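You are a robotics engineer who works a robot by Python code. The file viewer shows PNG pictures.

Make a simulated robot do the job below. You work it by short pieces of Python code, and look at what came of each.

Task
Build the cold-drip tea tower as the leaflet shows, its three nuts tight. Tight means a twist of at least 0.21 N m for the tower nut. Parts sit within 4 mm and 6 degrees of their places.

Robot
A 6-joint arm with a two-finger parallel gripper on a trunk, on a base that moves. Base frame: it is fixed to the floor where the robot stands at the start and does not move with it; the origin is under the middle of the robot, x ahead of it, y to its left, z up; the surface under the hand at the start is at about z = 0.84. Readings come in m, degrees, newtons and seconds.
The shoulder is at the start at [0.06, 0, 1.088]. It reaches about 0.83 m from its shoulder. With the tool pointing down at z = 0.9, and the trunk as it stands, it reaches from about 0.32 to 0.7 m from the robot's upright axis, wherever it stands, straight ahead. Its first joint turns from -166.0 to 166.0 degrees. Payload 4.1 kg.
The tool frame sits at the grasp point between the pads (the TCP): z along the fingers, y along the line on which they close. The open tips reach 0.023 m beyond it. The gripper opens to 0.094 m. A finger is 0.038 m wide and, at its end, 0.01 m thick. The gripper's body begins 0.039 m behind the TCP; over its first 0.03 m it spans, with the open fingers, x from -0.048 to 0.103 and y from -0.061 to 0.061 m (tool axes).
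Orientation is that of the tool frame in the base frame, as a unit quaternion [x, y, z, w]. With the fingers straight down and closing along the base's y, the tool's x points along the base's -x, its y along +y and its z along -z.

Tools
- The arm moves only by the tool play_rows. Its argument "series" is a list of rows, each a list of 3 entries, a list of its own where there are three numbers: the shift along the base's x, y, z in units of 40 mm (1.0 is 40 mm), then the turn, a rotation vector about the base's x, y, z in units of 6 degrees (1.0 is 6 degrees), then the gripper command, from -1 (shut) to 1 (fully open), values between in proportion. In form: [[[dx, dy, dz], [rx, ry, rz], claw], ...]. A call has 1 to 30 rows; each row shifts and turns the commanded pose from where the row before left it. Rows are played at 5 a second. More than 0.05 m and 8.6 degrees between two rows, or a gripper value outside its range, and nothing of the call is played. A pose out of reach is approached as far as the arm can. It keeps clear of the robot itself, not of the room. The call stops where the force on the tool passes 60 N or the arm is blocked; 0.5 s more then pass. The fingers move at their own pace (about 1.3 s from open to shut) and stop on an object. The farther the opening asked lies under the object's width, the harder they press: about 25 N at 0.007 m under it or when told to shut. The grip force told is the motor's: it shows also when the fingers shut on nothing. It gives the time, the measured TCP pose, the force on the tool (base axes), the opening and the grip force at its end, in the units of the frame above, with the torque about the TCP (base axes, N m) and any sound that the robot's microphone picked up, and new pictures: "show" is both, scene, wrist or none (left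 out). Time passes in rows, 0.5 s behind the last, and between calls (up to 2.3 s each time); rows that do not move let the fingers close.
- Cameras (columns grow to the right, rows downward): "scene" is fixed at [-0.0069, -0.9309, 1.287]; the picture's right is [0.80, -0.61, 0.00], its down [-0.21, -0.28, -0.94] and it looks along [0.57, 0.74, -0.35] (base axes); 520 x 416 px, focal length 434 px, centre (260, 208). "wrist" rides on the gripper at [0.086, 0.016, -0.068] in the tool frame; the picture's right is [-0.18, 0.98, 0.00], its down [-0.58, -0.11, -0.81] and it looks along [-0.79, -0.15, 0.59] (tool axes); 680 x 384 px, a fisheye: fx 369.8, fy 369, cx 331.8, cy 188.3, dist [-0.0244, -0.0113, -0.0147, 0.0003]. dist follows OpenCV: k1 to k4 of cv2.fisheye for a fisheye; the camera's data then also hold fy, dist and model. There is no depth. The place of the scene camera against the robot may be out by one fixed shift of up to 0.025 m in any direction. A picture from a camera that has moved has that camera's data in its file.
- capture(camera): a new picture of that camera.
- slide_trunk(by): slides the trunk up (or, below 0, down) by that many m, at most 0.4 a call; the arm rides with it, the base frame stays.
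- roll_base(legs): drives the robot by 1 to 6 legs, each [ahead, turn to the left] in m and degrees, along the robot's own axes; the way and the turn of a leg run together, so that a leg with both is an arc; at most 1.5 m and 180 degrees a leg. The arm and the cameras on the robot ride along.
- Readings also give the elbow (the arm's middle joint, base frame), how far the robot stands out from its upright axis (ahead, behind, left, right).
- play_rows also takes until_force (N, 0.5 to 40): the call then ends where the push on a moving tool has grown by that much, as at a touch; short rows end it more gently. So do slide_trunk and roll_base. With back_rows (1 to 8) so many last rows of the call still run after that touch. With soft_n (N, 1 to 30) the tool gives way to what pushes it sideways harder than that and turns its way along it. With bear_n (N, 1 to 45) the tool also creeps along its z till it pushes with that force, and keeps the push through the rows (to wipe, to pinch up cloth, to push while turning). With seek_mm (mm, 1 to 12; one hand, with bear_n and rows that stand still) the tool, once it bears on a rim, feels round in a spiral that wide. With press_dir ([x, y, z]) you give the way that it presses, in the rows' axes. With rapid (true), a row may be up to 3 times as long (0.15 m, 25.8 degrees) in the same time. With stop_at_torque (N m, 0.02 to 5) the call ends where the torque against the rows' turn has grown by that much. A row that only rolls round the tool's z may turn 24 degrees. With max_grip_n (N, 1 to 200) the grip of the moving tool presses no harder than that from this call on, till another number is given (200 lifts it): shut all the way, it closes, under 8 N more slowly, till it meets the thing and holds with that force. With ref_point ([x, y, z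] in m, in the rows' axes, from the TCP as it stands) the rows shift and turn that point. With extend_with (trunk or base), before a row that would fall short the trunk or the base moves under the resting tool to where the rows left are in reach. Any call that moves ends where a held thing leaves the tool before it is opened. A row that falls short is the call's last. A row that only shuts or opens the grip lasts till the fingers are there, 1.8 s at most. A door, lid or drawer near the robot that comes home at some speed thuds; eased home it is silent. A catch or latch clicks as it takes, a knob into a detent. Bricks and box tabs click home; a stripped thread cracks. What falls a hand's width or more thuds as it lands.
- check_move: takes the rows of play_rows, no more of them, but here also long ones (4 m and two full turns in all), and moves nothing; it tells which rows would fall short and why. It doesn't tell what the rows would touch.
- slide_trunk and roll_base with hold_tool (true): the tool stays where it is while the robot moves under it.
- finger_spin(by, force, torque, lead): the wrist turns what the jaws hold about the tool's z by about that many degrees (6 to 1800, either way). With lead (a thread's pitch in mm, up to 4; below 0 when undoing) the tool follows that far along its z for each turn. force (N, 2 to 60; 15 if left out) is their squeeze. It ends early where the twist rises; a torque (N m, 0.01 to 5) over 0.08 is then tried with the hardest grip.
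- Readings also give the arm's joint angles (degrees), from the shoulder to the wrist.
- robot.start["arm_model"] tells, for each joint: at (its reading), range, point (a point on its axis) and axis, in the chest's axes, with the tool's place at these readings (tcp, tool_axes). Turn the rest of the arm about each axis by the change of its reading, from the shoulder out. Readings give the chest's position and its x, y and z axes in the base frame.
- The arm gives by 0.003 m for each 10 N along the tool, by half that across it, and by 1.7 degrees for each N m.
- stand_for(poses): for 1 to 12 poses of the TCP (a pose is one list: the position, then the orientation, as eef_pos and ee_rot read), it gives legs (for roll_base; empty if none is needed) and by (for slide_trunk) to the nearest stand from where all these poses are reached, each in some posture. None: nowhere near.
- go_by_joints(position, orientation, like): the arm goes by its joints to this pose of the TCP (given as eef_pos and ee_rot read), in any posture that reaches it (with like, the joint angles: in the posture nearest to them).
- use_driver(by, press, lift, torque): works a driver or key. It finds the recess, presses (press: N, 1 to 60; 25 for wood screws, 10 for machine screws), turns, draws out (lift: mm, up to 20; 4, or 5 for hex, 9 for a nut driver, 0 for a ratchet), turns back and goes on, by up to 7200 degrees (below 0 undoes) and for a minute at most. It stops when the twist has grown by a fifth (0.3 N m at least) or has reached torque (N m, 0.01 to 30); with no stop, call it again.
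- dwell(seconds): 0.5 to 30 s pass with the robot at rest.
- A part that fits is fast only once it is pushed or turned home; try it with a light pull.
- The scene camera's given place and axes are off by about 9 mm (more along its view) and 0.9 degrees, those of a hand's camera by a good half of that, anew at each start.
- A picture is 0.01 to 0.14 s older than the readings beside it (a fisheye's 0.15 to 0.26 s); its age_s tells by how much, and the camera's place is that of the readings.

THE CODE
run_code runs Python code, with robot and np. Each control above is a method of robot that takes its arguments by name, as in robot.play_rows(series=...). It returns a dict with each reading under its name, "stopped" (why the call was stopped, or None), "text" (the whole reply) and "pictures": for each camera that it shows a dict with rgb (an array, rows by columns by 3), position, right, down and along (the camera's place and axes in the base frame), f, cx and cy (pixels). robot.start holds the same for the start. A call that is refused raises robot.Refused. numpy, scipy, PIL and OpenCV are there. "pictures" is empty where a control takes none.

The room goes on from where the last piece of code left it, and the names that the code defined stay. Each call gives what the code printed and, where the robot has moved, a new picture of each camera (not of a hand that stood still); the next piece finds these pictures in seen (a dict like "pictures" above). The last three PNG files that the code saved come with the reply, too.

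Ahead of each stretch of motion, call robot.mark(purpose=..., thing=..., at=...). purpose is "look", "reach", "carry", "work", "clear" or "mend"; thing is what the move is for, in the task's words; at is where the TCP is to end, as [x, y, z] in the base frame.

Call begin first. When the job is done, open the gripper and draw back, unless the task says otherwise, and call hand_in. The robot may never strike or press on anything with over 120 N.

Request:
begin()

```text
The code runs in /workdir/runs/start0.
t: 0.0
eef_pos: [0.3441, -0.2397, 1.1575]
ee_rot: [0.0, 1.0, 0.0, 0.0]
ft_force: [0.5, 0.0, -0.1]
moment: [0.02, -0.02, -0.01]
gripper_width: 0.0938
grip_force: 0.1
joint angles: [40.2, 0.6, 0.0, 106.5, 0.0, 73.0, -40.2]
elbow: [0.0911, -0.0274, 1.3992]
trunk travel left (down, up): [-0.518, 0.072]
robot x, y, heading: [0.003, 0.0025, 0.1]
stands out: [0.396, 0.255, 0.27, 0.301]
chest position: [0.0004, -0.0001, 1.0874]
chest axes: [[1.0, 0.0, 0.0], [0.0, 1.0, 0.0], [0.0, 0.0, 1.0]]
at 0 s; pictures: scene, wrist
```

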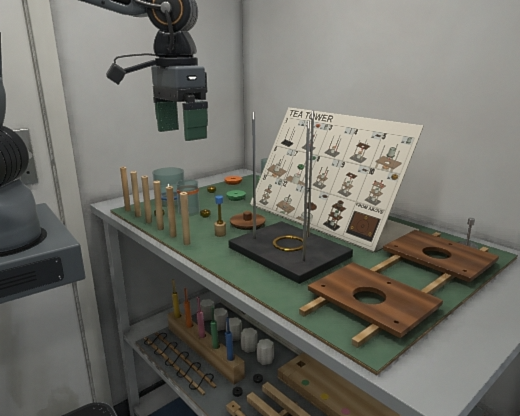

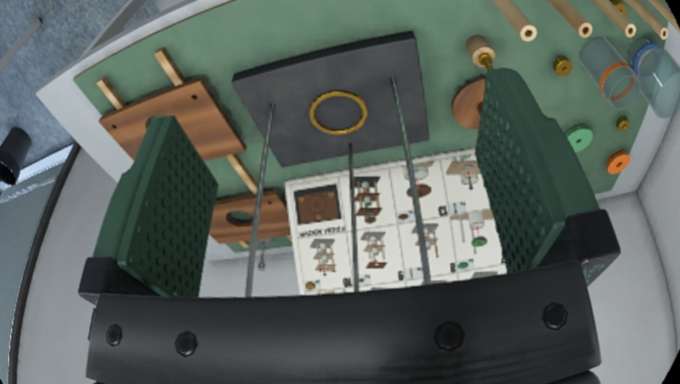

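```python
import numpy as np, cv2
from PIL import Image
s=robot.start
print(s.keys())
for k,v in s.items():
    if k!='pictures': print(k,v)
for c,p in s['pictures'].items():
    print(c,{k:(v if k!='rgb' else v.shape) for k,v in p.items()})
def up(img,box,sc,name):
    x0,y0,x1,y1=box
    im=Image.fromarray(img[y0:y1,x0:x1]).resize(((x1-x0)*sc,(y1-y0)*sc),Image.LANCZOS); im.save(name)
up(s['pictures']['scene']['rgb'],(240,95,440,260),6,'a.png')
up(s['pictures']['scene']['rgb'],(90,140,300,280),6,'b.png')
up(s['pictures']['wrist']['rgb'],(0,0,680,384),2,'c.png')
```

```text
dict_keys(['stopped', 'text', 't', 'eef_pos', 'ee_rot', 'ft_force', 'moment', 'gripper_width', 'grip_force', 'joint angles', 'elbow', 'trunk travel left (down, up)', 'robot x, y, heading', 'stands out', 'chest position', 'chest axes', 'pictures', 'arm_model'])
stopped None
text t: 0.0
eef_pos: [0.3441, -0.2397, 1.1575]
ee_rot: [0.0, 1.0, 0.0, 0.0]
ft_force: [0.5, 0.0, -0.1]
moment: [0.02, -0.02, -0.01]
gripper_width: 0.0938
grip_force: 0.1
joint angles: [40.2, 0.6, 0.0, 106.5, 0.0, 73.0, -40.2]
elbow: [0.0911, -0.0274, 1.3992]
trunk travel left (down, up): [-0.518, 0.072]
robot x, y, heading: [0.003, 0.0025, 0.1]
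stands out: [0.396, 0.255, 0.27, 0.301]
chest position: [0.0004, -0.0001, 1.0874]
chest axes: [[1.0, 0.0, 0.0], [0.0, 1.0, 0.0], [0.0, 0.0, 1.0]]
t 0.0
eef_pos [0.3441, -0.2397, 1.1575]
ee_rot [0.0, 1.0, 0.0, 0.0]
ft_force [0.5, 0.0, -0.1]
moment [0.02, -0.02, -0.01]
gripper_width 0.0938
grip_force 0.1
joint angles [40.2, 0.6, 0.0, 106.5, 0.0, 73.0, -40.2]
elbow [0.0911, -0.0274, 1.3992]
trunk travel left (down, up) [-0.518, 0.072]
robot x, y, heading [0.003, 0.0025, 0.1]
stands out [0.396, 0.255, 0.27, 0.301]
chest position [0.0004, -0.0001, 1.0874]
chest axes [[1.0, 0.0, 0.0], [0.0, 1.0, 0.0], [0.0, 0.0, 1.0]]
arm_model {'at': [40.24, 0.58, 0.0, 106.46, -0.01, 72.96, -40.24], 'range': [[-164.0, 164.0], [-84.0, 118.0], [0.0, 0.0], [2.0, 147.0], [-164.0, 164.0], [-115.0, 115.0], [-172.0, 172.0]], 'point': [[0.06, 0.0, -0.1608], [0.06, 0.0, 0.0001], [0.0607, -0.0006, 0.0937], [0.0901, -0.0255, 0.3119], [0.1769, -0.0989, 0.3149], [0.344, -0.2404, 0.2478], [0.344, -0.2404, 0.1778]], 'axis': [[0.0, 0.0, -1.0], [0.646, 0.7633, 0.0], [0.0, 0.0, 0.0], [0.646, 0.7633, 0.0], [0.7298, -0.6177, -0.293], [0.646, 0.7633, -0.0001], [0.0, -0.0001, -1.0]], 'slides': [False, False, False, False, False, False, False], 'tcp': [0.344, -0.2404, 0.0708], 'tool_axes': [[-1.0, 0.0, 0.0], [0.0, 1.0, -0.0001], [0.0, -0.0001, -1.0]]}
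scene {'position': array([-0.0069, -0.9309,  1.287 ]), 'right': array([ 0.7954, -0.6061,  0.    ]), 'down': array([-0.2124, -0.2788, -0.9366]), 'along': array([ 0.5676,  0.745 , -0.3505]), 'f': 434.5, 'cx': 260.0, 'cy': 208.0, 'age_s': 0.11, 'rgb': (416, 520, 3)}
wrist {'position': array([ 0.2571, -0.2239,  1.2268]), 'right': array([1.838e-01, 9.830e-01, 9.000e-04]), 'down': array([ 0.5822, -0.1096,  0.8056]), 'along': array([ 0.792 , -0.1475, -0.5924]), 'f': 369.8, 'cx': 331.8, 'cy': 188.3, 'fy': 369.0, 'dist': array([-0.0244, -0.0113, -0.0147,  0.0003]), 'model': 'fisheye', 'age_s': 0.193, 'rgb': (384, 680, 3)}
at 0 s; pictures: a.png, b.png, c.png
```

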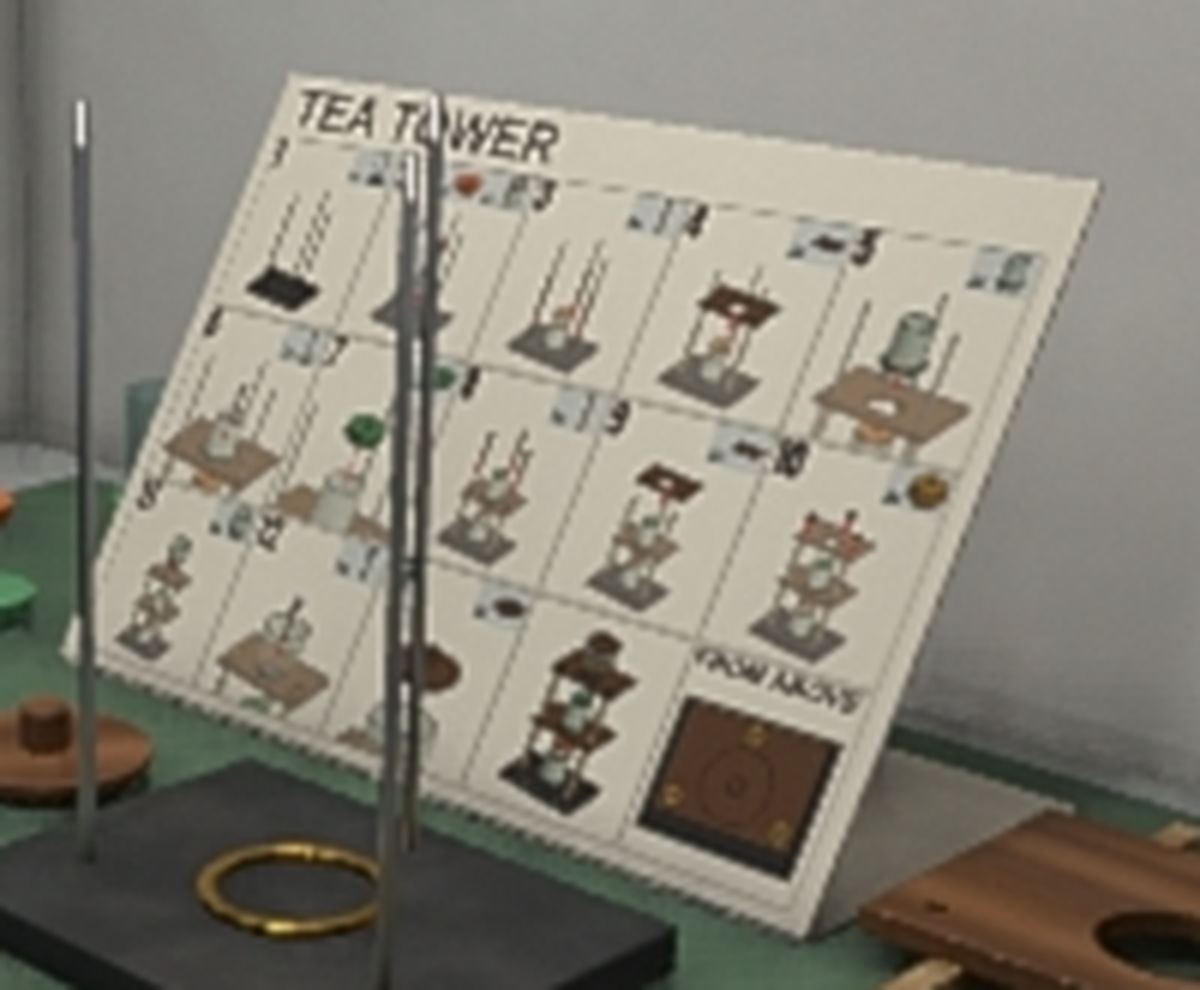

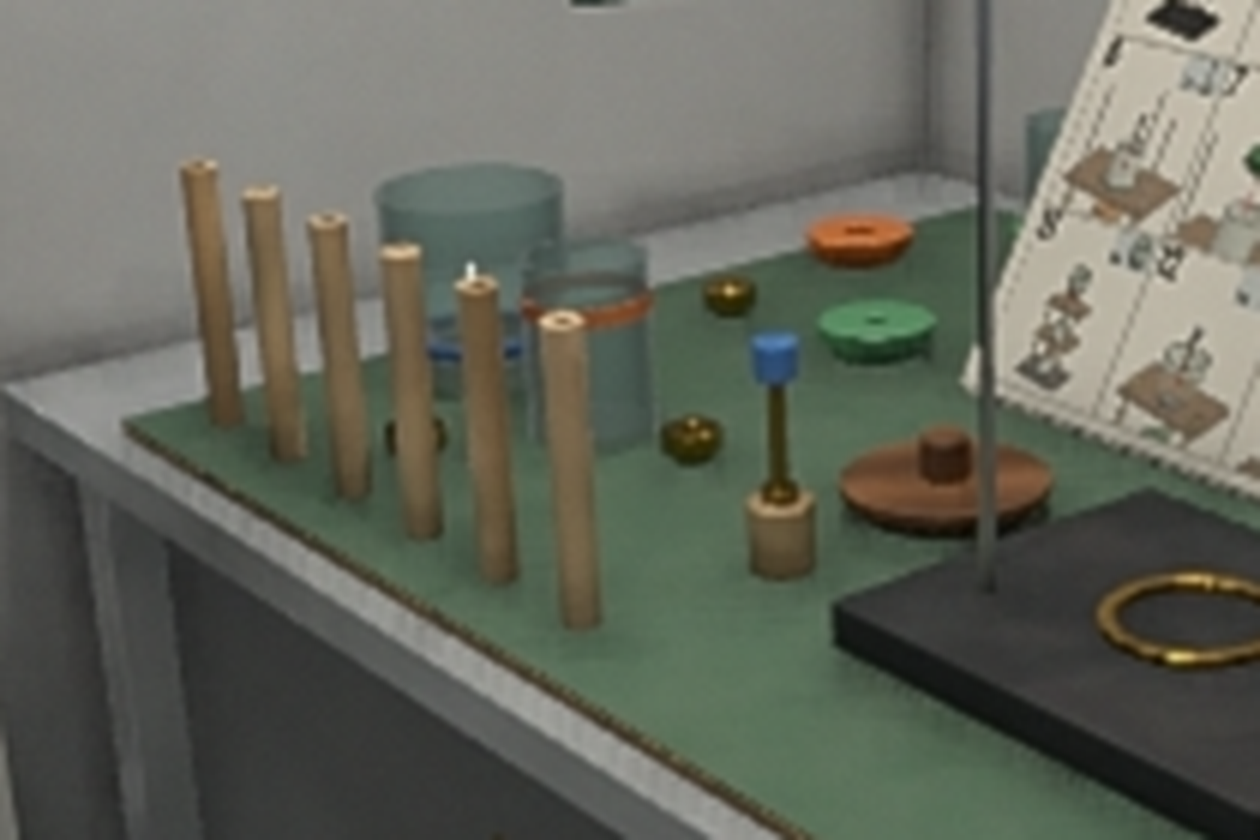

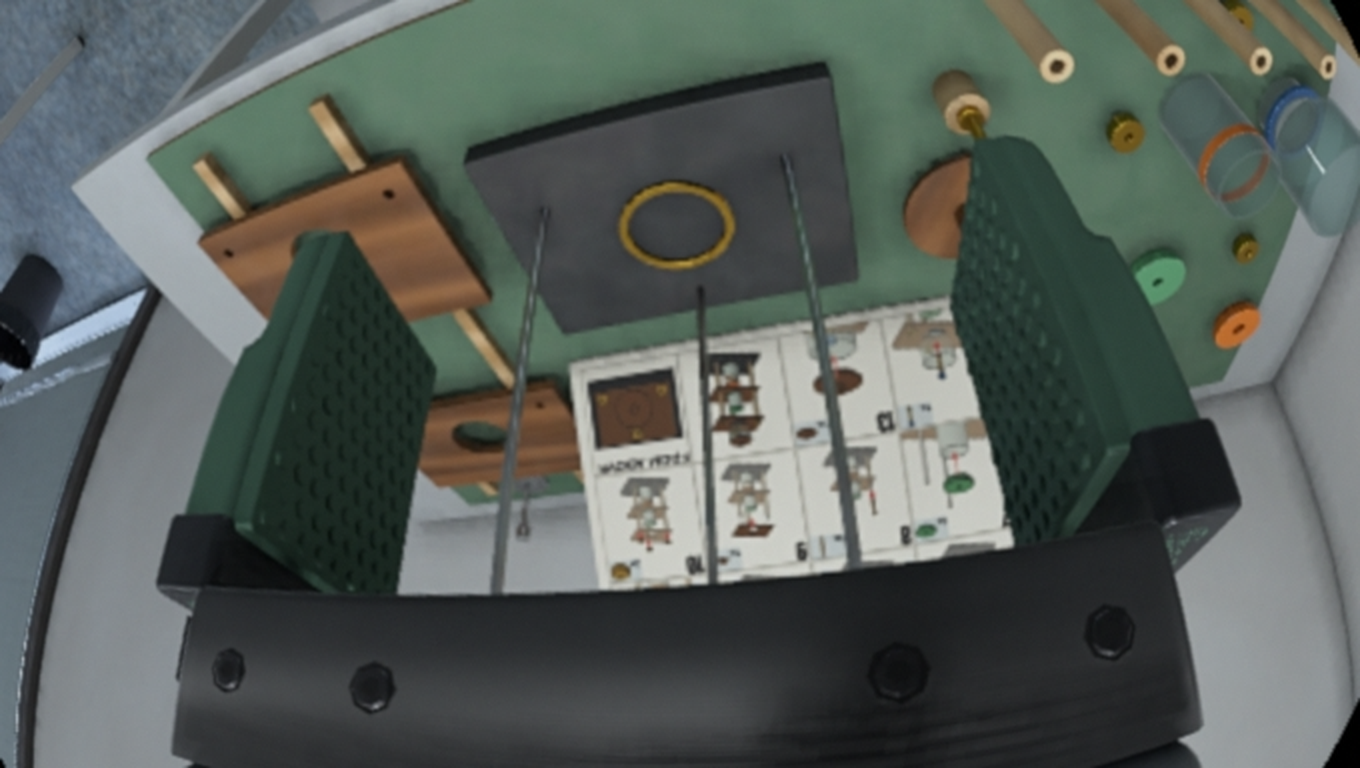

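```python
from scipy.spatial.transform import Rotation as R
import os
def cap(cam,n=1):
    ims=[]
    for i in range(n):
        r=robot.capture(camera=cam)
        p=r['pictures'][cam]; ims.append(p['rgb'].astype(np.float32))
    p=dict(p); p['rgb']=np.clip(np.mean(ims,0)+.5,0,255).astype(np.uint8); p['f32']=np.mean(ims,0)
    return p
def ray(p,u,v):
    if p.get('model')=='fisheye':
        x=(u-p['cx'])/p['f']; y=(v-p['cy'])/p['fy']
        td=np.hypot(x,y); t=td; k=p['dist']
        for i in range(20):
            t2=t*t
            t=t-(t*(1+k[0]*t2+k[1]*t2**2+k[2]*t2**3+k[3]*t2**4)-td)/(1+3*k[0]*t2+5*k[1]*t2**2+7*k[2]*t2**3+9*k[3]*t2**4)
        s=np.sin(t)/max(td,1e-9)
        d=np.array(p['right'])*x*s+np.array(p['down'])*y*s+np.array(p['along'])*np.cos(t)
    else:
        d=np.array(p['right'])*(u-p['cx'])/p['f']+np.array(p['down'])*(v-p['cy'])/p['f']+np.array(p['along'])
    return np.array(p['position']),d/np.linalg.norm(d)
def proj(p,X):
    X=np.asarray(X,float); D=X-np.array(p['position'])
    x=D@np.array(p['right']); y=D@np.array(p['down']); z=D@np.array(p['along'])
    if p.get('model')=='fisheye':
        r=np.hypot(x,y); t=np.arctan2(r,z); k=p['dist']; t2=t*t
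        td=t*(1+k[0]*t2+k[1]*t2**2+k[2]*t2**3+k[3]*t2**4); s=td/np.maximum(r,1e-9)
        return np.stack([p['cx']+p['f']*x*s,p['cy']+p['fy']*y*s],-1)
    return np.stack([p['cx']+p['f']*x/z,p['cy']+p['f']*y/z],-1)
def onz(p,u,v,z):
    o,d=ray(p,u,v); return o+d*(z-o[2])/d[2]
def tri(obs):
    A=np.zeros((3,3));b=np.zeros(3)
    for p,u,v in obs:
        o,d=ray(p,u,v); M=np.eye(3)-np.outer(d,d); A+=M;b+=M@o
    X=np.linalg.solve(A,b)
    return X,[np.round(proj(p,X)-np.array([u,v]),1) for p,u,v in obs]
np.set_printoptions(precision=4,suppress=True,linewidth=150)
S0=cap('scene',16); W0=cap('wrist',16)
print(S0.keys(),W0.keys())
# rectify leaflet
src=np.float32([[240+290/6,95+73/6],[240+1103/6,95+182/6],[240+808/6,95+938/6],[240+62/6,95+655/6]])-0.5
dst=np.float32([[20,20],[1420,20],[1420,1020],[20,1020]])
H=cv2.getPerspectiveTransform(src,dst)
im=cv2.warpPerspective(S0['rgb'],H,(1440,1040),flags=cv2.INTER_LANCZOS4)
Image.fromarray(im).save('a.png')
up(S0['rgb'],(0,0,520,416),3,'b.png')
up(S0['rgb'],(290,190,520,380),6,'c.png')
```

```text
dict_keys(['position', 'right', 'down', 'along', 'f', 'cx', 'cy', 'age_s', 'rgb', 'f32']) dict_keys(['position', 'right', 'down', 'along', 'f', 'cx', 'cy', 'fy', 'dist', 'model', 'age_s', 'rgb', 'f32'])
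at 0 s; pictures: a.png, b.png, c.png
```

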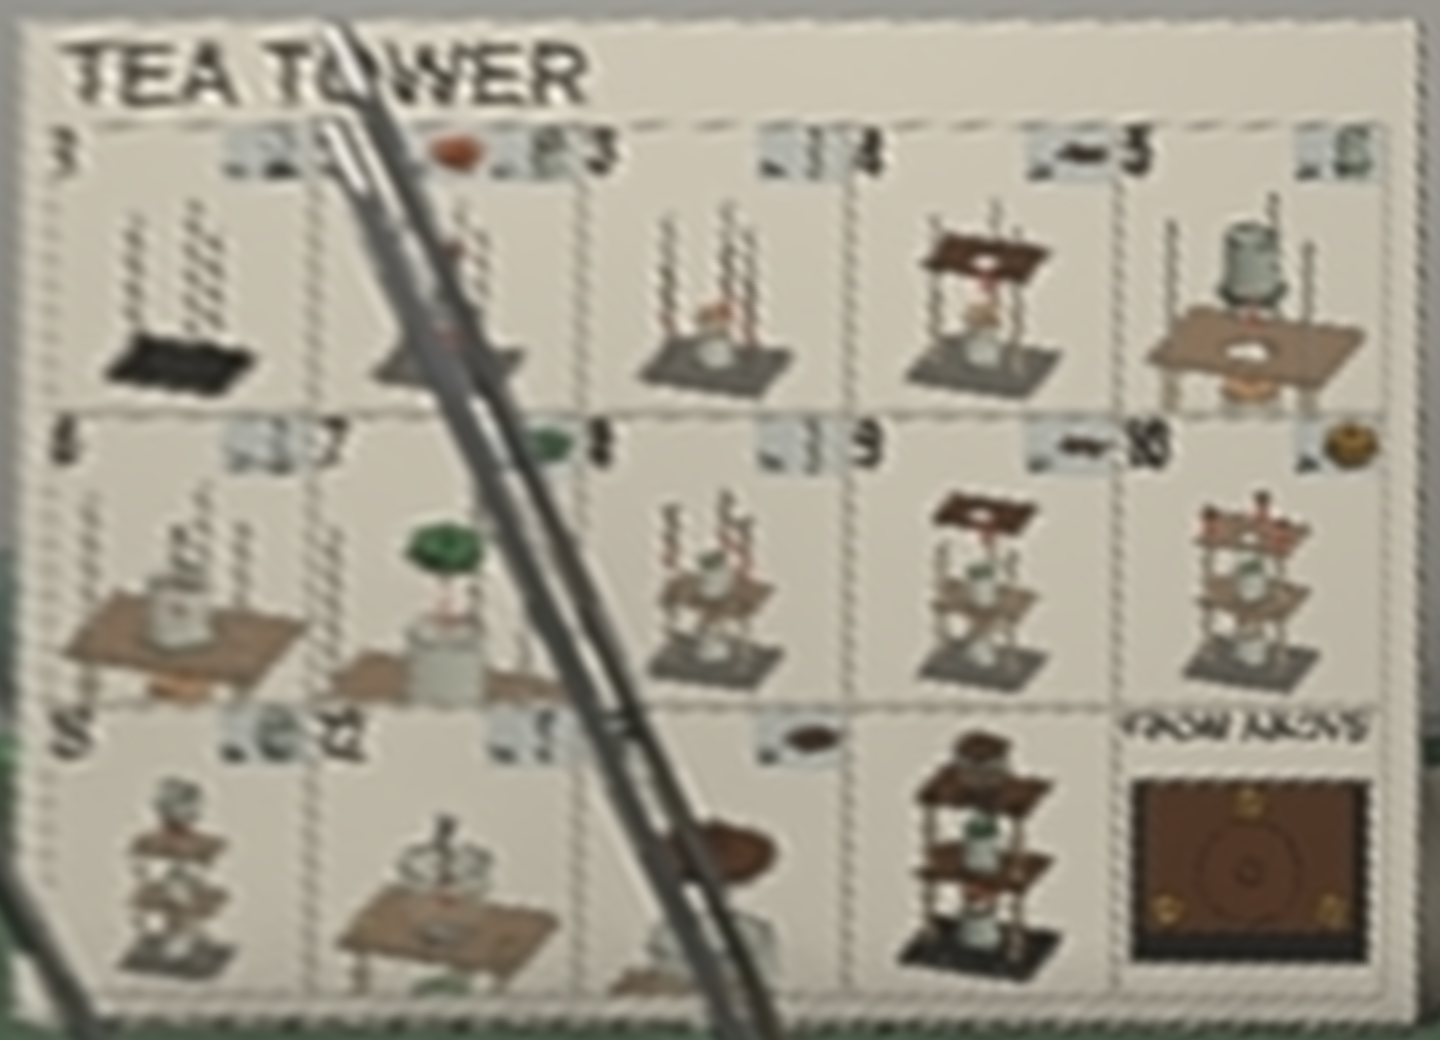

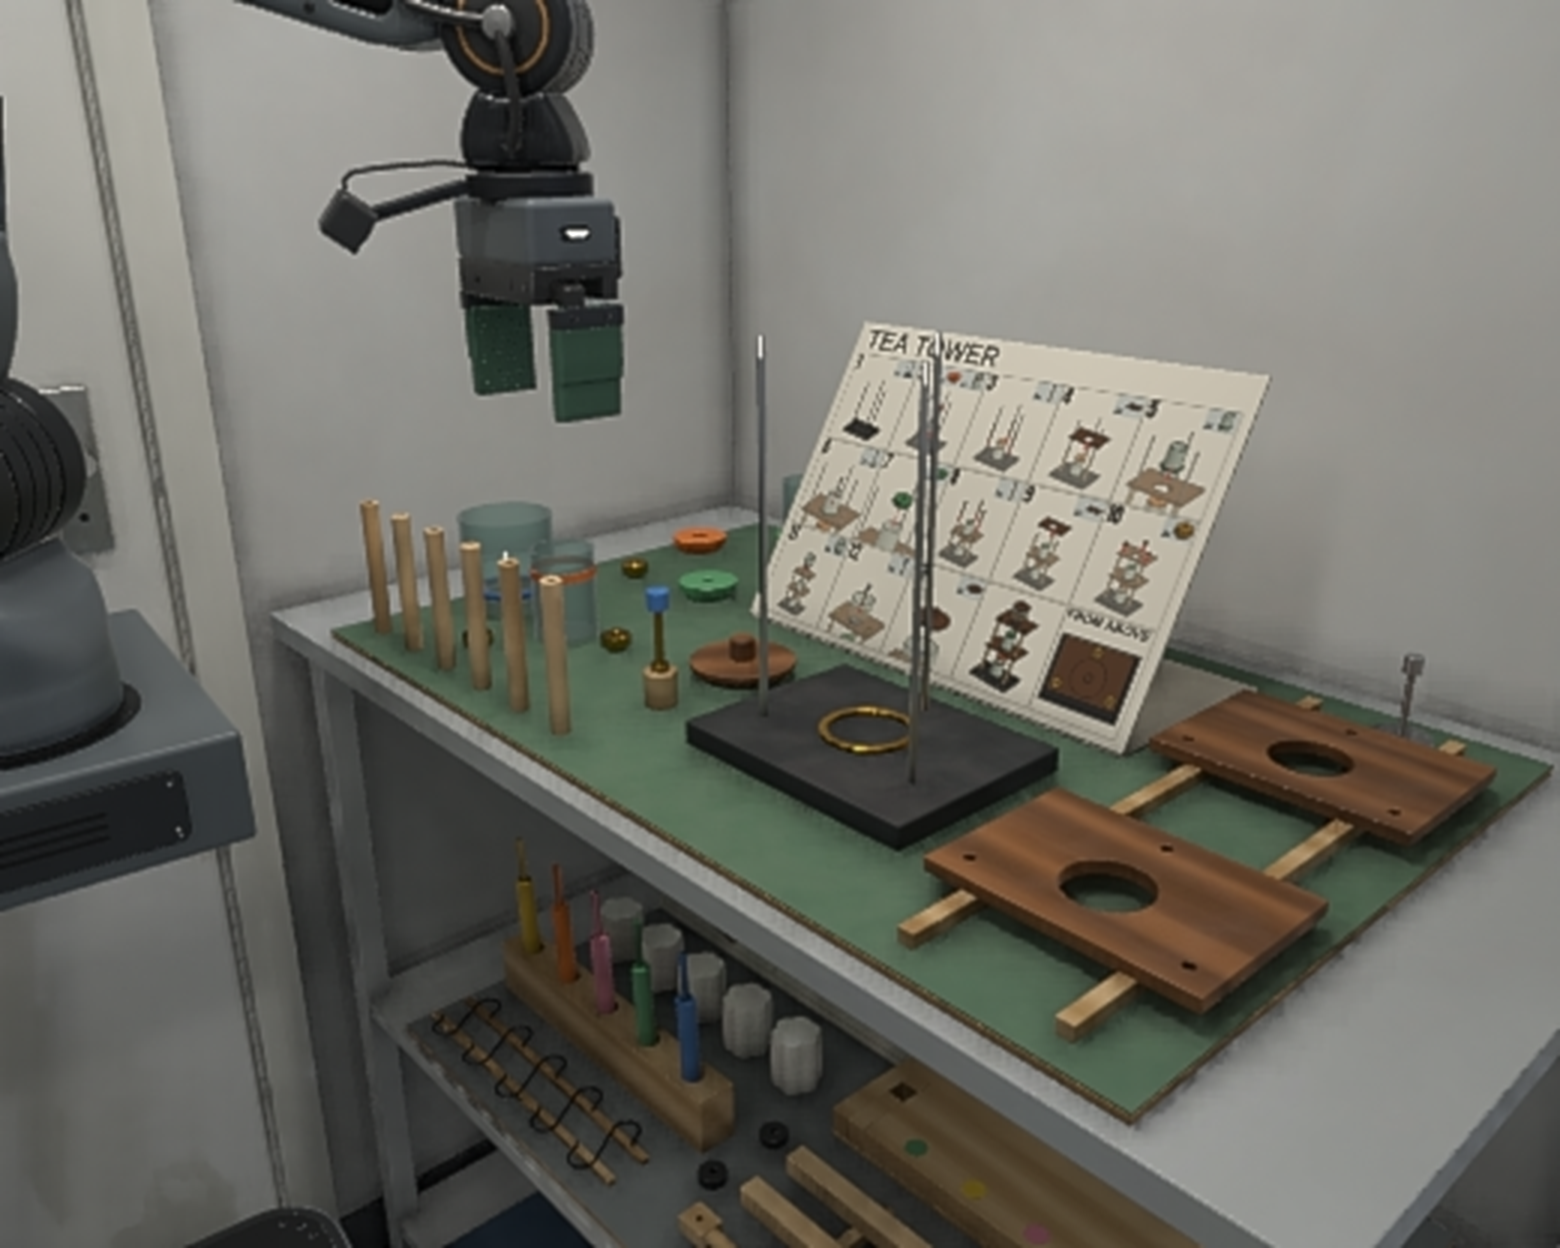

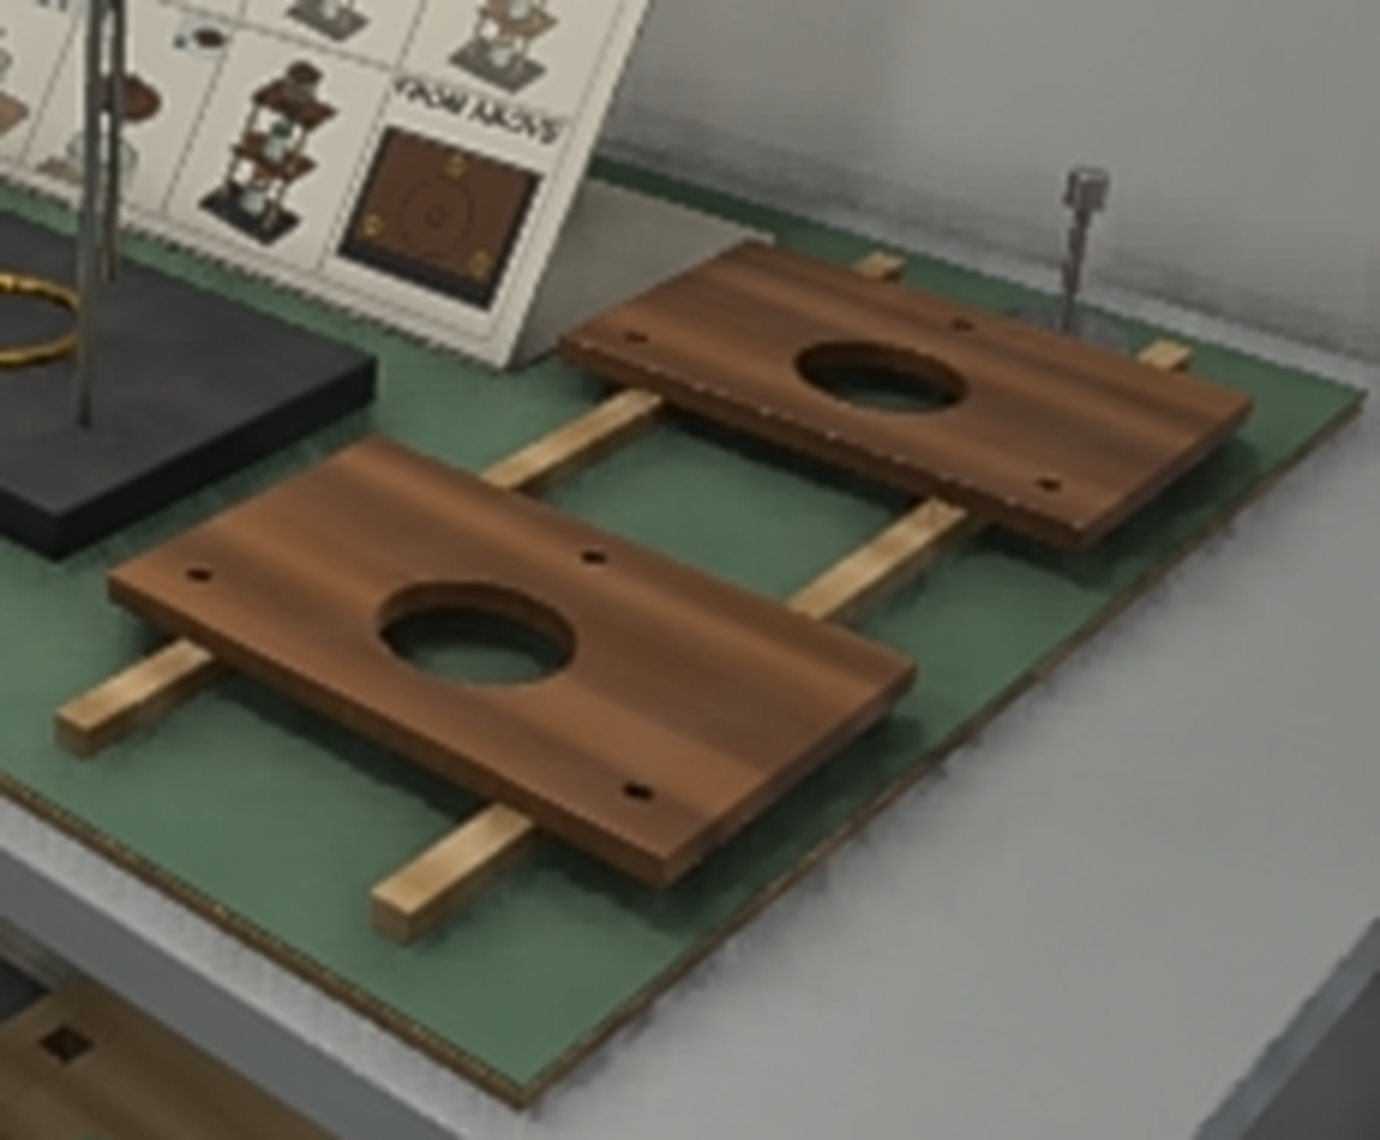

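```python
def ortho(p,x0,x1,y0,y1,z,res=0.001,name=None,grid=0.05):
    # picture up = +x, left = +y
    xs=np.arange(x1,x0,-res); ys=np.arange(y1,y0,-res)
    Y,X=np.meshgrid(ys,xs); P=np.stack([X,Y,np.full_like(X,z)],-1)
    uv=proj(p,P).astype(np.float32)
    im=cv2.remap(p['rgb'],uv[...,0],uv[...,1],cv2.INTER_CUBIC)
    if grid:
        for gx in np.arange(np.ceil(x0/grid)*grid,x1,grid):
            r=int(round((x1-gx)/res)); cv2.line(im,(0,r),(12,r),(255,255,0),1); cv2.putText(im,'%.3f'%gx,(14,r+4),0,0.4,(255,255,0),1)
            for gy in np.arange(np.ceil(y0/grid)*grid,y1,grid):
                c=int(round((y1-gy)/res)); cv2.drawMarker(im,(c,r),(255,255,0),cv2.MARKER_CROSS,5,1)
        for gy in np.arange(np.ceil(y0/grid)*grid,y1,grid):
            c=int(round((y1-gy)/res)); cv2.putText(im,'%.3f'%gy,(c-18,12),0,0.4,(255,255,0),1)
    if name: Image.fromarray(im).save(name)
    return im
ortho(S0,0.25,0.9,-0.7,0.3,0.84,0.0007,'a.png');ortho(W0,0.25,0.9,-0.7,0.3,0.84,0.0007,'b.png')
pairs={'rodL':((765/3,714/3),(784/2,158/2)),'rodR':((913/3,783/3),(545/2,210/2)),'rodB':((925/3,708/3),(700/2,288/2)),
'ring':((868/3,728/3),(677/2,226/2)),'sp6':((552/3,581/3),(1056/2,65/2)),'sp5':((508/3,564/3),(1170/2,60/2)),'sp4':((470/3,546/3),(1260/2,61/2)),'sp3':((434/3,530/3),(1328/2,67/2)),
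'green':((708/3,580/3),(1157/2,282/2)),'orange':((699/3,536/3),(1239/2,328/2)),'nut1':((615/3,634/3),(1128/2,135/2)),'nut2':((635/3,563/3),(1246/2,250/2)),
'pl1hL':((969/3,857/3),(388/2,194/2)),'pl1hR':((1189/3,965/3),(229/2,253/2)),'baseFL':((688/3,724/3),(829/2,75/2)),'baseFR':((899/3,828/3),(468/2,162/2)),'baseBR':((1057/3,750/3),(566/2,333/2)),'baseBL':((845/3,667/3),(858/2,281/2)),'matFR':((1131/3,1113/3),(149/2,158/2)),'leafBR':((1124/3,750/3),(571/2,364/2)),'strainer':((1413/3,660/3),(524/2,531/2))}
for k,(a,b) in pairs.items():
    X,e=tri([(S0,a[0]-.5,a[1]-.5),(W0,b[0]-.5,b[1]-.5)]); print(k,X,e)
```

```text
rodL [ 0.5292 -0.2028  0.8748] [array([-1. ,  0.9]), array([-0.3,  2.5])]
rodR [ 0.5427 -0.354   0.8743] [array([-0.9,  0.9]), array([-0.1,  2.1])]
rodB [ 0.6335 -0.269   0.8746] [array([-0.9,  1. ]), array([-0.1,  2.2])]
ring [ 0.5706 -0.2744  0.8776] [array([-1.,  1.]), array([-0.2,  2.5])]
sp6 [ 0.4143 -0.0888  0.9746] [array([-1.6,  0.7]), array([-0.9,  4.1])]
sp5 [ 0.409  -0.0274  0.9739] [array([-1.3,  0.5]), array([-0.9,  3.1])]
sp4 [0.4032 0.0314 0.9754] [array([-1.6,  0.4]), array([-1.1,  3.3])]
sp3 [0.3971 0.0897 0.9769] [array([-1.8,  0.2]), array([-1.2,  2.9])]
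green [0.6911 0.1128 0.8644] [array([-0.9,  0.9]), array([-0.3,  2.3])]
orange [0.7786 0.2598 0.8597] [array([-0.9,  0.9]), array([-0.2,  2.2])]
nut1 [0.536  0.0357 0.8656] [array([-1.4,  0.8]), array([-0.6,  3. ])]
nut2 [0.6606 0.2071 0.8639] [array([-1.3,  1. ]), array([-0.5,  2.9])]
pl1hL [ 0.5025 -0.4483  0.8761] [array([-0.7,  0.7]), array([-0.1,  1.4])]
pl1hR [ 0.5157 -0.5983  0.8768] [array([-0.7,  0.8]), array([-0.1,  1.1])]
baseFL [ 0.478  -0.1725  0.8695] [array([-1.4,  0.9]), array([-0.5,  3.2])]
baseFR [ 0.4968 -0.3903  0.8713] [array([-1.2,  1. ]), array([-0.2,  2.4])]
baseBR [ 0.6645 -0.3757  0.872 ] [array([-0.5,  0.7]), array([-0.1,  1.2])]
baseBL [ 0.6489 -0.1564  0.8691] [array([-0.5,  0.5]), array([-0.1,  1.2])]
matFR [ 0.4252 -0.6351  0.8532] [array([-0.8,  0.7]), array([-0.1,  1. ])]
leafBR [ 0.7221 -0.3898  0.8587] [array([-1. ,  1.4]), array([-0.1,  2.2])]
strainer [ 0.918  -0.4963  0.9161] [array([-0.9,  1.7]), array([-0.,  2.])]
at 0 s; pictures: a.png, b.png
```

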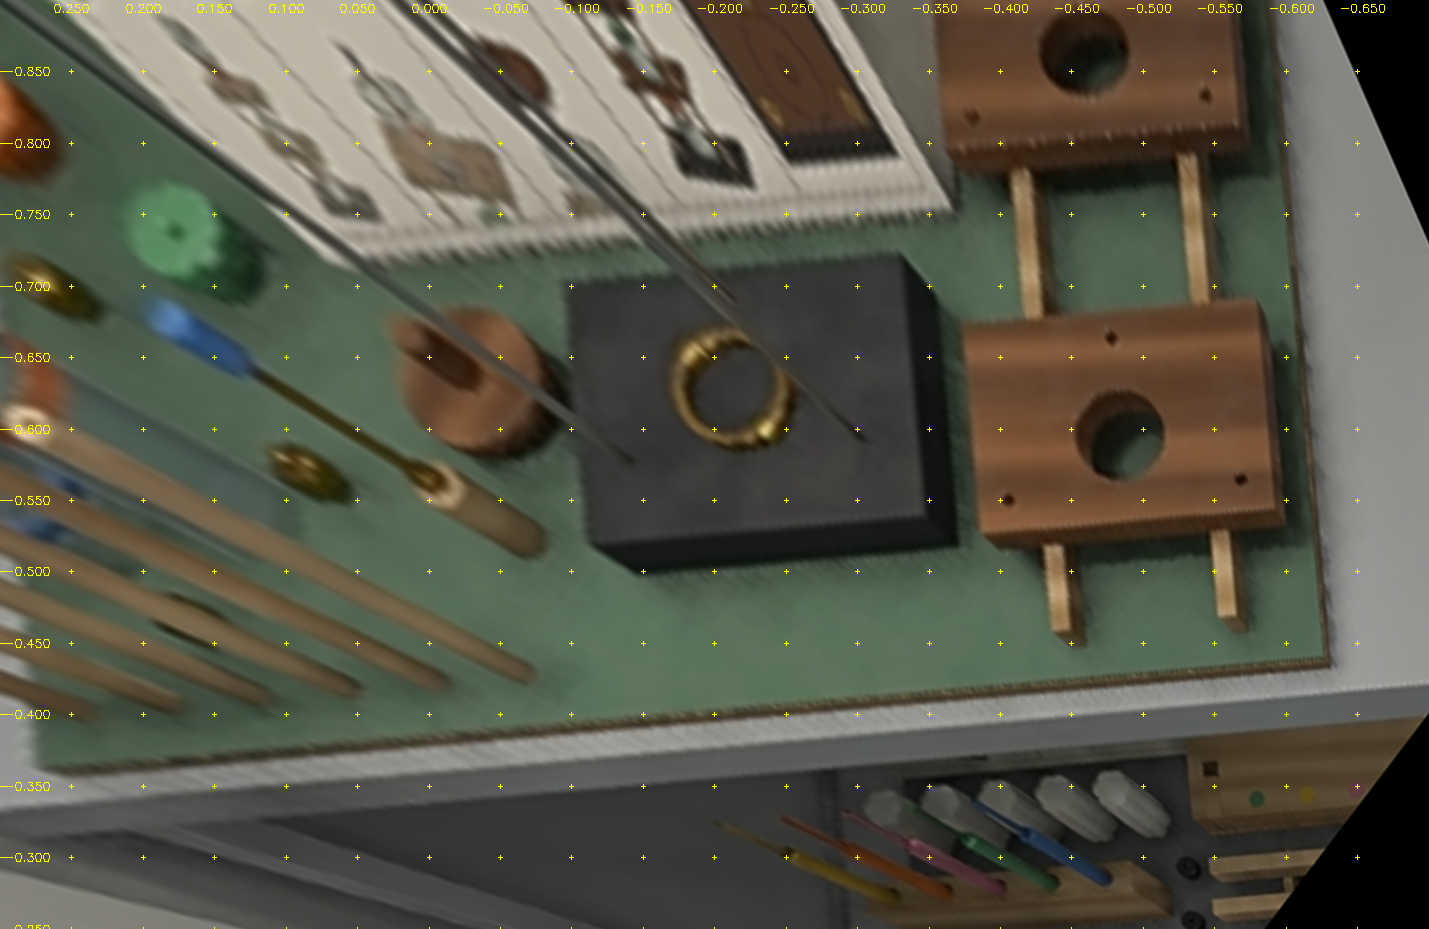

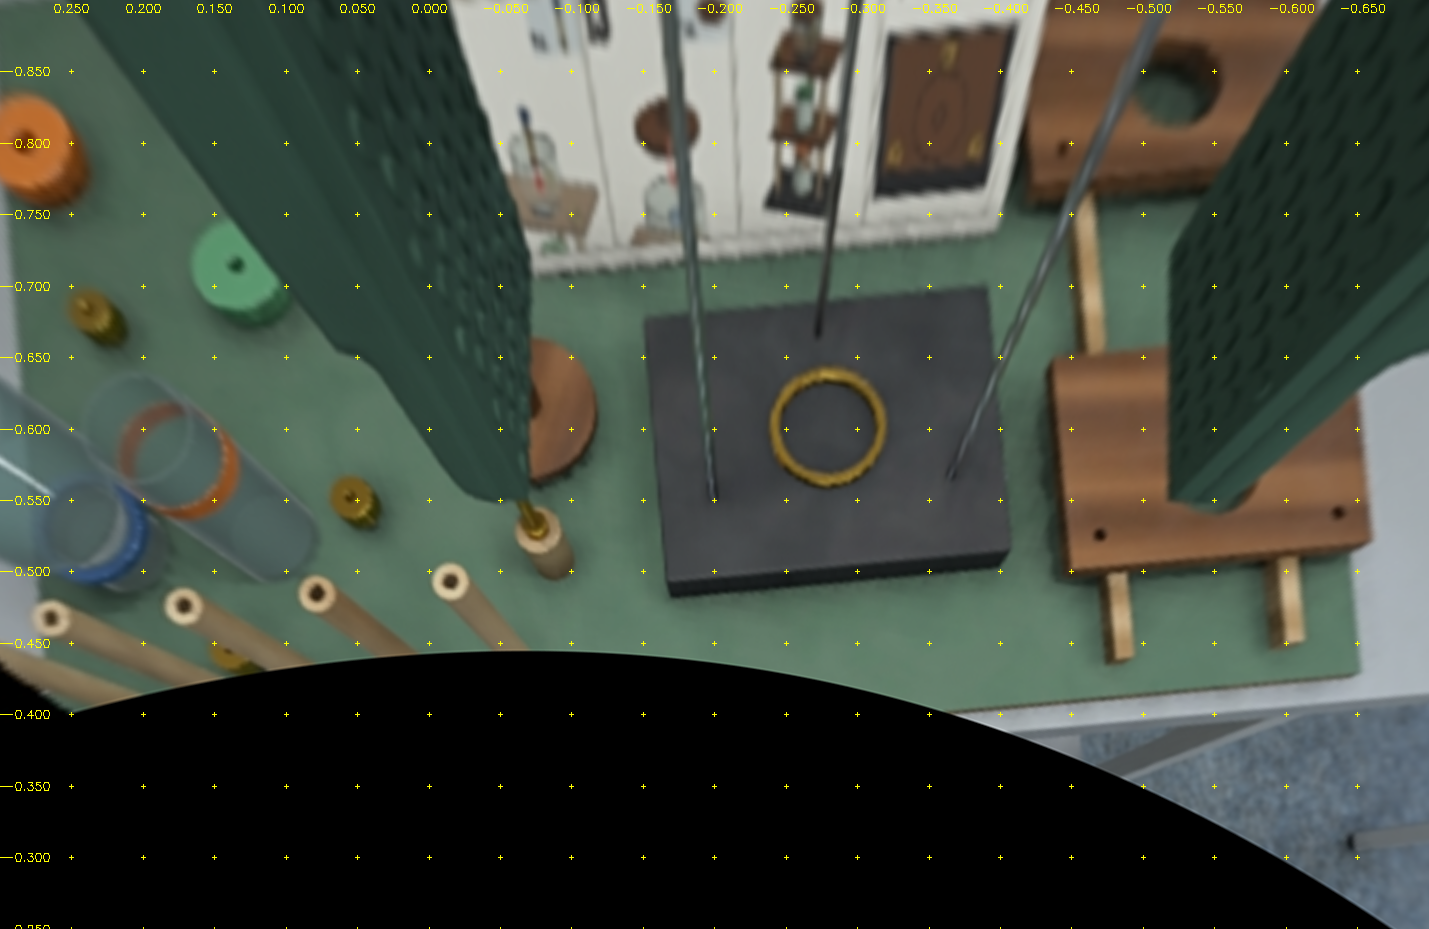

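```python
import time
for nm,(u,v),xy in [('L',(760/3,336/3),(0.5292,-0.2028)),('R',(926/3,362/3),(0.5427,-0.354)),('B',(938/3,332/3),(0.6335,-0.269))]:
    o,d=ray(S0,u-.5,v-.5); t=((np.array(xy)-o[:2])@d[:2])/(d[:2]@d[:2]); print(nm,o+t*d)
r=robot.capture(camera='wrist'); print(r['text']); print({k:v for k,v in r['pictures']['wrist'].items() if k!='rgb'})
sc=7; x0,y0=90,0
im=np.array(Image.fromarray(S0['rgb'][0:150,90:230]).resize((140*sc,150*sc),Image.LANCZOS)); im=(255*(im/255.)**0.6).astype(np.uint8)
im2=im.copy()
T=np.array(s['eef_pos']);Rm=R.from_quat(s['ee_rot']).as_matrix()
def box(im,p,T,Rm,xr,yr,zr,col,x0,y0,sc):
    c=np.array([[x,y,z] for x in xr for y in yr for z in zr]); uv=(proj(p,T+c@Rm.T)+.5-[x0,y0])*sc
    for i in range(8):
        for j in range(i):
            if bin(i^j).count('1')==1: cv2.line(im,tuple(uv[i].astype(int)),tuple(uv[j].astype(int)),col,1,cv2.LINE_AA)
box(im,S0,T,Rm,(-.019,.019),(-.057,-.047),(-.039,.023),(255,0,0),x0,y0,sc)
box(im,S0,T,Rm,(-.019,.019),(.057,.047),(-.039,.023),(255,0,0),x0,y0,sc)
box(im,S0,T,Rm,(-.048,.103),(-.061,.061),(-.039,-.069),(255,255,0),x0,y0,sc)
box(im,S0,T,Rm,(.085,.087),(.015,.017),(-.067,-.069),(0,255,0),x0,y0,sc)
box(im,S0,T,Rm,(-.001,.001),(-.05,.05),(-.177,-.177),(0,255,0),x0,y0,sc)
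Image.fromarray(np.hstack([im,im2])).save('a.png')
```

```text
L [ 0.5293 -0.2029  1.16  ]
R [ 0.5424 -0.3537  1.1603]
B [ 0.6334 -0.2689  1.1613]
taken
{'position': array([ 0.2571, -0.2239,  1.2268]), 'right': array([0.1838, 0.983 , 0.0009]), 'down': array([ 0.5822, -0.1096,  0.8056]), 'along': array([ 0.792 , -0.1475, -0.5924]), 'f': 369.8, 'cx': 331.8, 'cy': 188.3, 'fy': 369.0, 'dist': array([-0.0244, -0.0113, -0.0147,  0.0003]), 'model': 'fisheye', 'age_s': 0.193}
at 0 s; pictures: a.png
```

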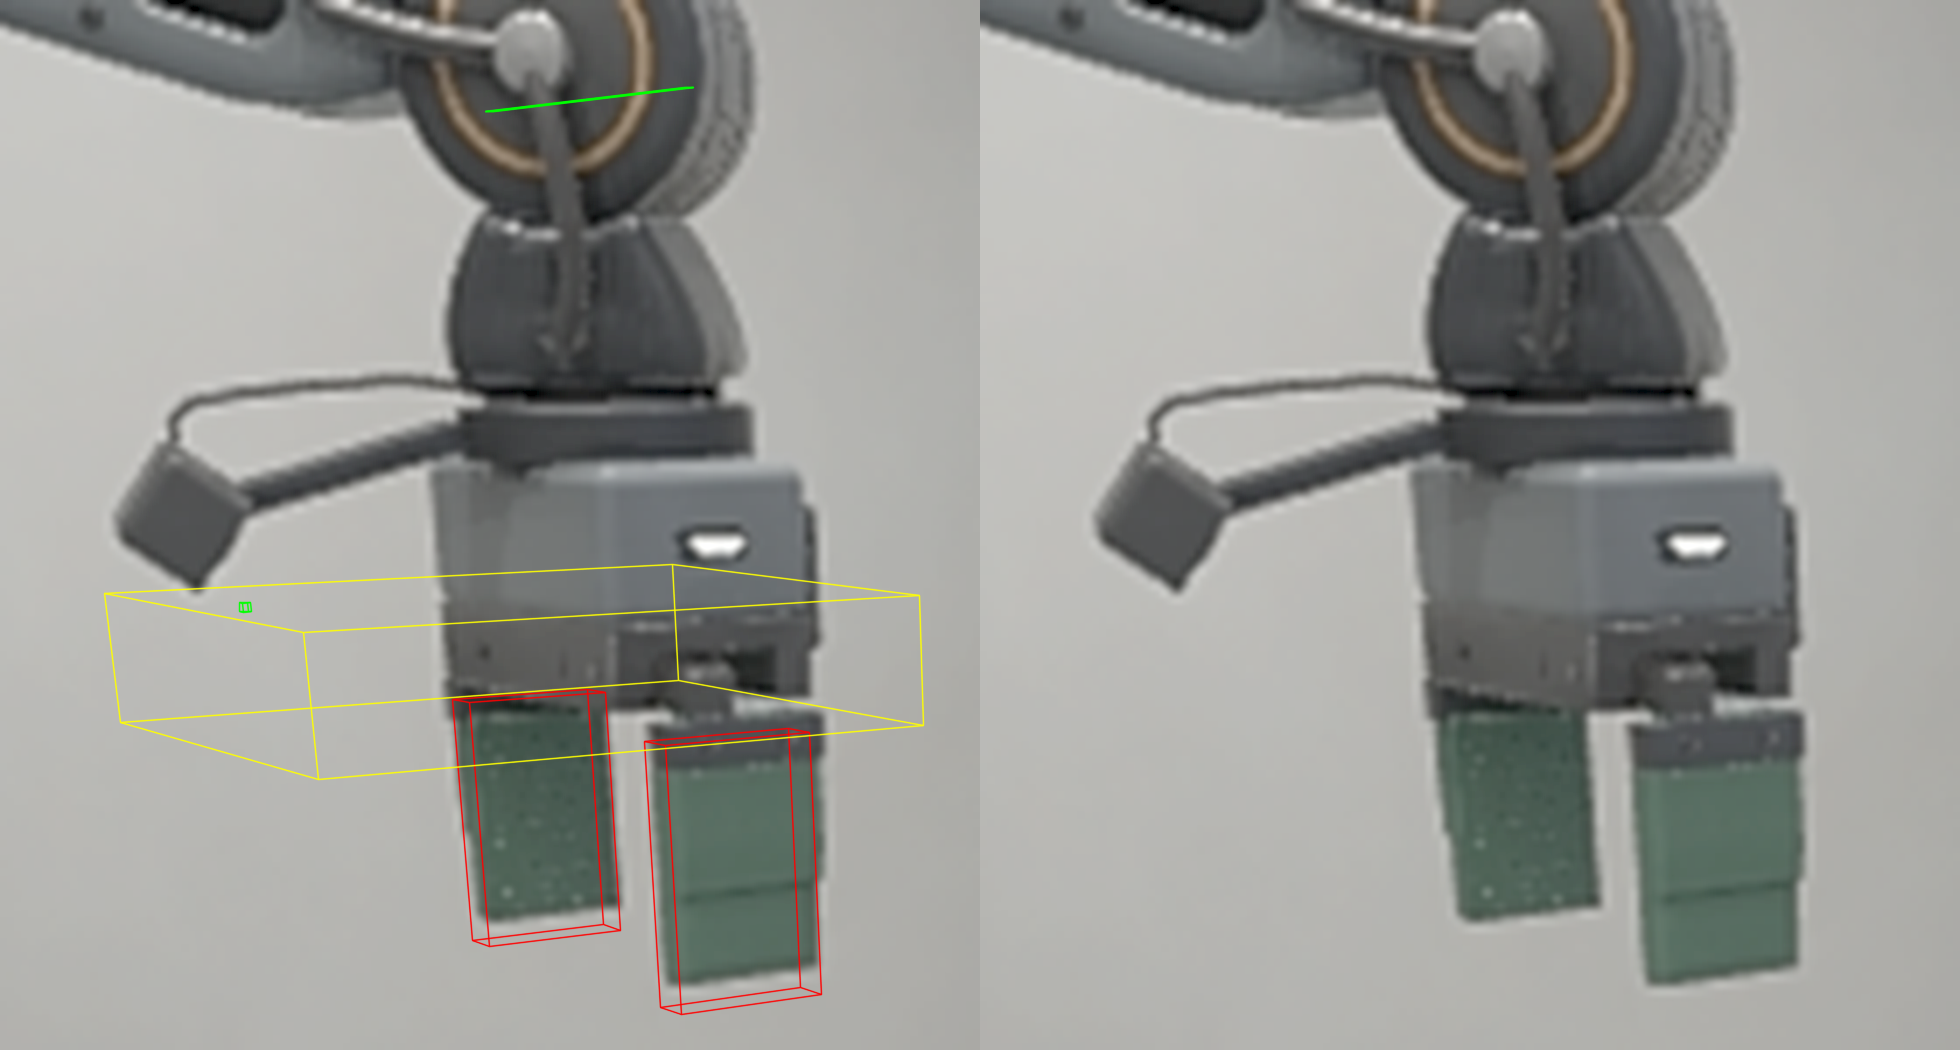

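```python
from scipy.optimize import least_squares
from scipy.interpolate import CubicSpline, PchipInterpolator
import pickle
R0=R.from_quat([0,1,0,0])
def ori(h,th=0,roll=0):
    return R.from_euler('z',h,degrees=True)*R.from_euler('y',-th,degrees=True)*R.from_euler('x',roll,degrees=True)*R0
AM=s['arm_model']
def fk(q,chest=(0,0,1.0874),head=0):
    Rr=np.eye(3);t=np.zeros(3);pts=[];axs=[]
    for i in range(7):
        p=np.array(AM['point'][i]);a=np.array(AM['axis'][i]); pts.append(Rr@p+t); axs.append(Rr@a)
        if i==2: continue
        Ri=R.from_rotvec(a/np.linalg.norm(a)*np.radians(q[i]-AM['at'][i])).as_matrix()
        t=Rr@(p-Ri@p)+t; Rr=Rr@Ri
    H=R.from_euler('z',head,degrees=True).as_matrix()
    return H@(Rr@np.array(AM['tcp'])+t)+chest, R.from_matrix(H@Rr@np.array(AM['tool_axes']).T), np.array(pts)@H.T+chest, np.array(axs)@H.T
IDX=[0,1,3,4,5,6]
def ik(P,Q,q0,chest=(0,0,1.0874),head=0):
    lo=np.array([AM['range'][i][0] for i in IDX]);hi=np.array([AM['range'][i][1] for i in IDX])
    def f(x):
        q=np.zeros(7);q[IDX]=x;p,r,_,_=fk(q,chest,head); return np.r_[(p-P)*1000,(r*Q.inv()).as_rotvec()*300]
    r=least_squares(f,np.clip(np.array(q0,float)[IDX],lo+.01,hi-.01),bounds=(lo,hi)); q=np.zeros(7);q[IDX]=r.x
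    return np.round(q,1),round(float(np.linalg.norm(r.fun)),2)
class St: pass
st=St(); st.P=np.array(s['eef_pos']); st.Q=R.from_quat(s['ee_rot']); st.g=1.0; st.r=s
VIEWS={}
def addview(name,n=6,scene=True):
    w=cap('wrist',n); w['P']=np.array(st.r['eef_pos']); w['Q']=R.from_quat(st.r['ee_rot']); w['Pc']=st.P.copy(); w['Qc']=st.Q; w['gw']=st.r['gripper_width']; w['q']=st.r['joint angles']
    if scene: w['S']=cap('scene',n)
    VIEWS[name]=w; return w
def G(w): return float(np.clip(w/0.094*2-1,-1,1))
def mkrows(wps,v=0.035,w=6.5,ease=True,P0=None,Q0=None,g0=None):
    """wps: list of (P,Q,g); smooth path through them"""
    P0=st.P if P0 is None else P0; Q0=st.Q if Q0 is None else Q0; g0=st.g if g0 is None else g0
    Ps=[np.array(P0,float)];Qs=[Q0];gs=[g0]
    for x in wps:
        Ps.append(Ps[-1] if x[0] is None else np.array(x[0],float)); Qs.append(Qs[-1] if len(x)<2 or x[1] is None else x[1]); gs.append(gs[-1] if len(x)<3 or x[2] is None else x[2])
    d=[max(np.linalg.norm(Ps[i+1]-Ps[i])/v,np.degrees((Qs[i+1]*Qs[i].inv()).magnitude())/w,1e-3) for i in range(len(Ps)-1)]
    ts=np.r_[0,np.cumsum(d)]
    qq=[Qs[0].as_quat()]
    for q in Qs[1:]:
        q=q.as_quat(); qq.append(q if q@qq[-1]>0 else -q)
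    if len(Ps)>2: fP=PchipInterpolator(ts,np.array(Ps))
    else: fP=lambda t: Ps[0]+np.outer(t/ts[-1],Ps[1]-Ps[0])
    from scipy.spatial.transform import Slerp
    fQ=Slerp(ts,R.from_quat(qq))
    n=max(1,int(np.ceil(ts[-1]+(1.3 if ease and ts[-1]>1 else 0))))
    while True:
        wt=np.ones(n)
        if ease and n>=3: wt[0]=0.55; wt[-1]=0.35; 
        if ease and n>=5: wt[-2]=0.75
        t=np.clip(np.r_[0,np.cumsum(wt)]/wt.sum()*ts[-1],0,ts[-1])
        PP=fP(t);QQ=fQ(t);gg=np.interp(t,ts,gs)
        dP=np.diff(PP,axis=0);dR=np.degrees((QQ[1:]*QQ[:-1].inv()).as_rotvec())
        if np.linalg.norm(dP,axis=1).max()<0.049 and np.linalg.norm(dR,axis=1).max()<8.5: break
        n+=1
    rows=[[list(map(float,dP[i]/0.04)),list(map(float,dR[i]/6)),float(gg[i+1])] for i in range(n)]
    return rows,PP,QQ,gg
def hth(Q):
    M=Q.as_matrix(); y=M[:,1]; h=np.degrees(np.arctan2(y[1],y[0]))-90; h=(h+180)%360-180
    f=np.array([np.cos(np.radians(h)),np.sin(np.radians(h)),0]); return np.round([h,np.degrees(np.arctan2(M[:,2]@f,-M[2,2])),np.degrees(np.arcsin(y[2]))],2)
def show(r):
    print('t',r['t'],'stop',r['stopped'],'P',r['eef_pos'],'err mm',np.round((np.array(r['eef_pos'])-st.P)*1000,1),'hth',hth(R.from_quat(r['ee_rot'])),'F',r['ft_force'],'M',r['moment'],'w',r['gripper_width'],'gf',r['grip_force'],'q',r['joint angles'],'chest',r['chest position'])
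    known=('t:','eef_pos','ee_rot','ft_force','moment','gripper_width','grip_force','joint angles','elbow','trunk travel','robot x','stands out','chest')
    for l in r['text'].split('\n'):
        if not l.startswith(known): print('   >',l)
def play(rows,**kw):
    for i in range(0,len(rows),30):
        ch=rows[i:i+30]
        r=robot.play_rows(series=ch,**kw); st.r=r
        for a,b,g in ch:
            st.P=st.P+np.array(a)*0.04; st.Q=R.from_rotvec(np.radians(np.array(b)*6))*st.Q; st.g=g
        show(r)
        if r['stopped']:
            st.P=np.array(r['eef_pos']); st.Q=R.from_quat(r['ee_rot']); break
    return r
def go(wps,v=0.035,w=6.5,ease=True,tail=0,**kw):
    rows=mkrows(wps,v,w,ease)[0]
    rows+= [[[0,0,0],[0,0,0],rows[-1][2]]]*tail
    return play(rows,**kw)
def chk(wps,**kw):
    rows=mkrows(wps,**kw)[0]; print(len(rows),'rows'); print(robot.check_move(series=rows[:30])['text'])
addview('v0',8)
print(ik(np.array([0.55,-0.05,1.13]),ori(0,15),s['joint angles']))
chk([((0.44,-0.12,1.16),ori(0,8)),((0.55,-0.05,1.13),ori(0,15))])
```

```text
(array([ 6.4, 15.3,  0. , 94.2,  2. , 55.7, -7.3]), 0.0)
10 rows
every row is in reach
at 0 s; pictures: scene, wrist
```

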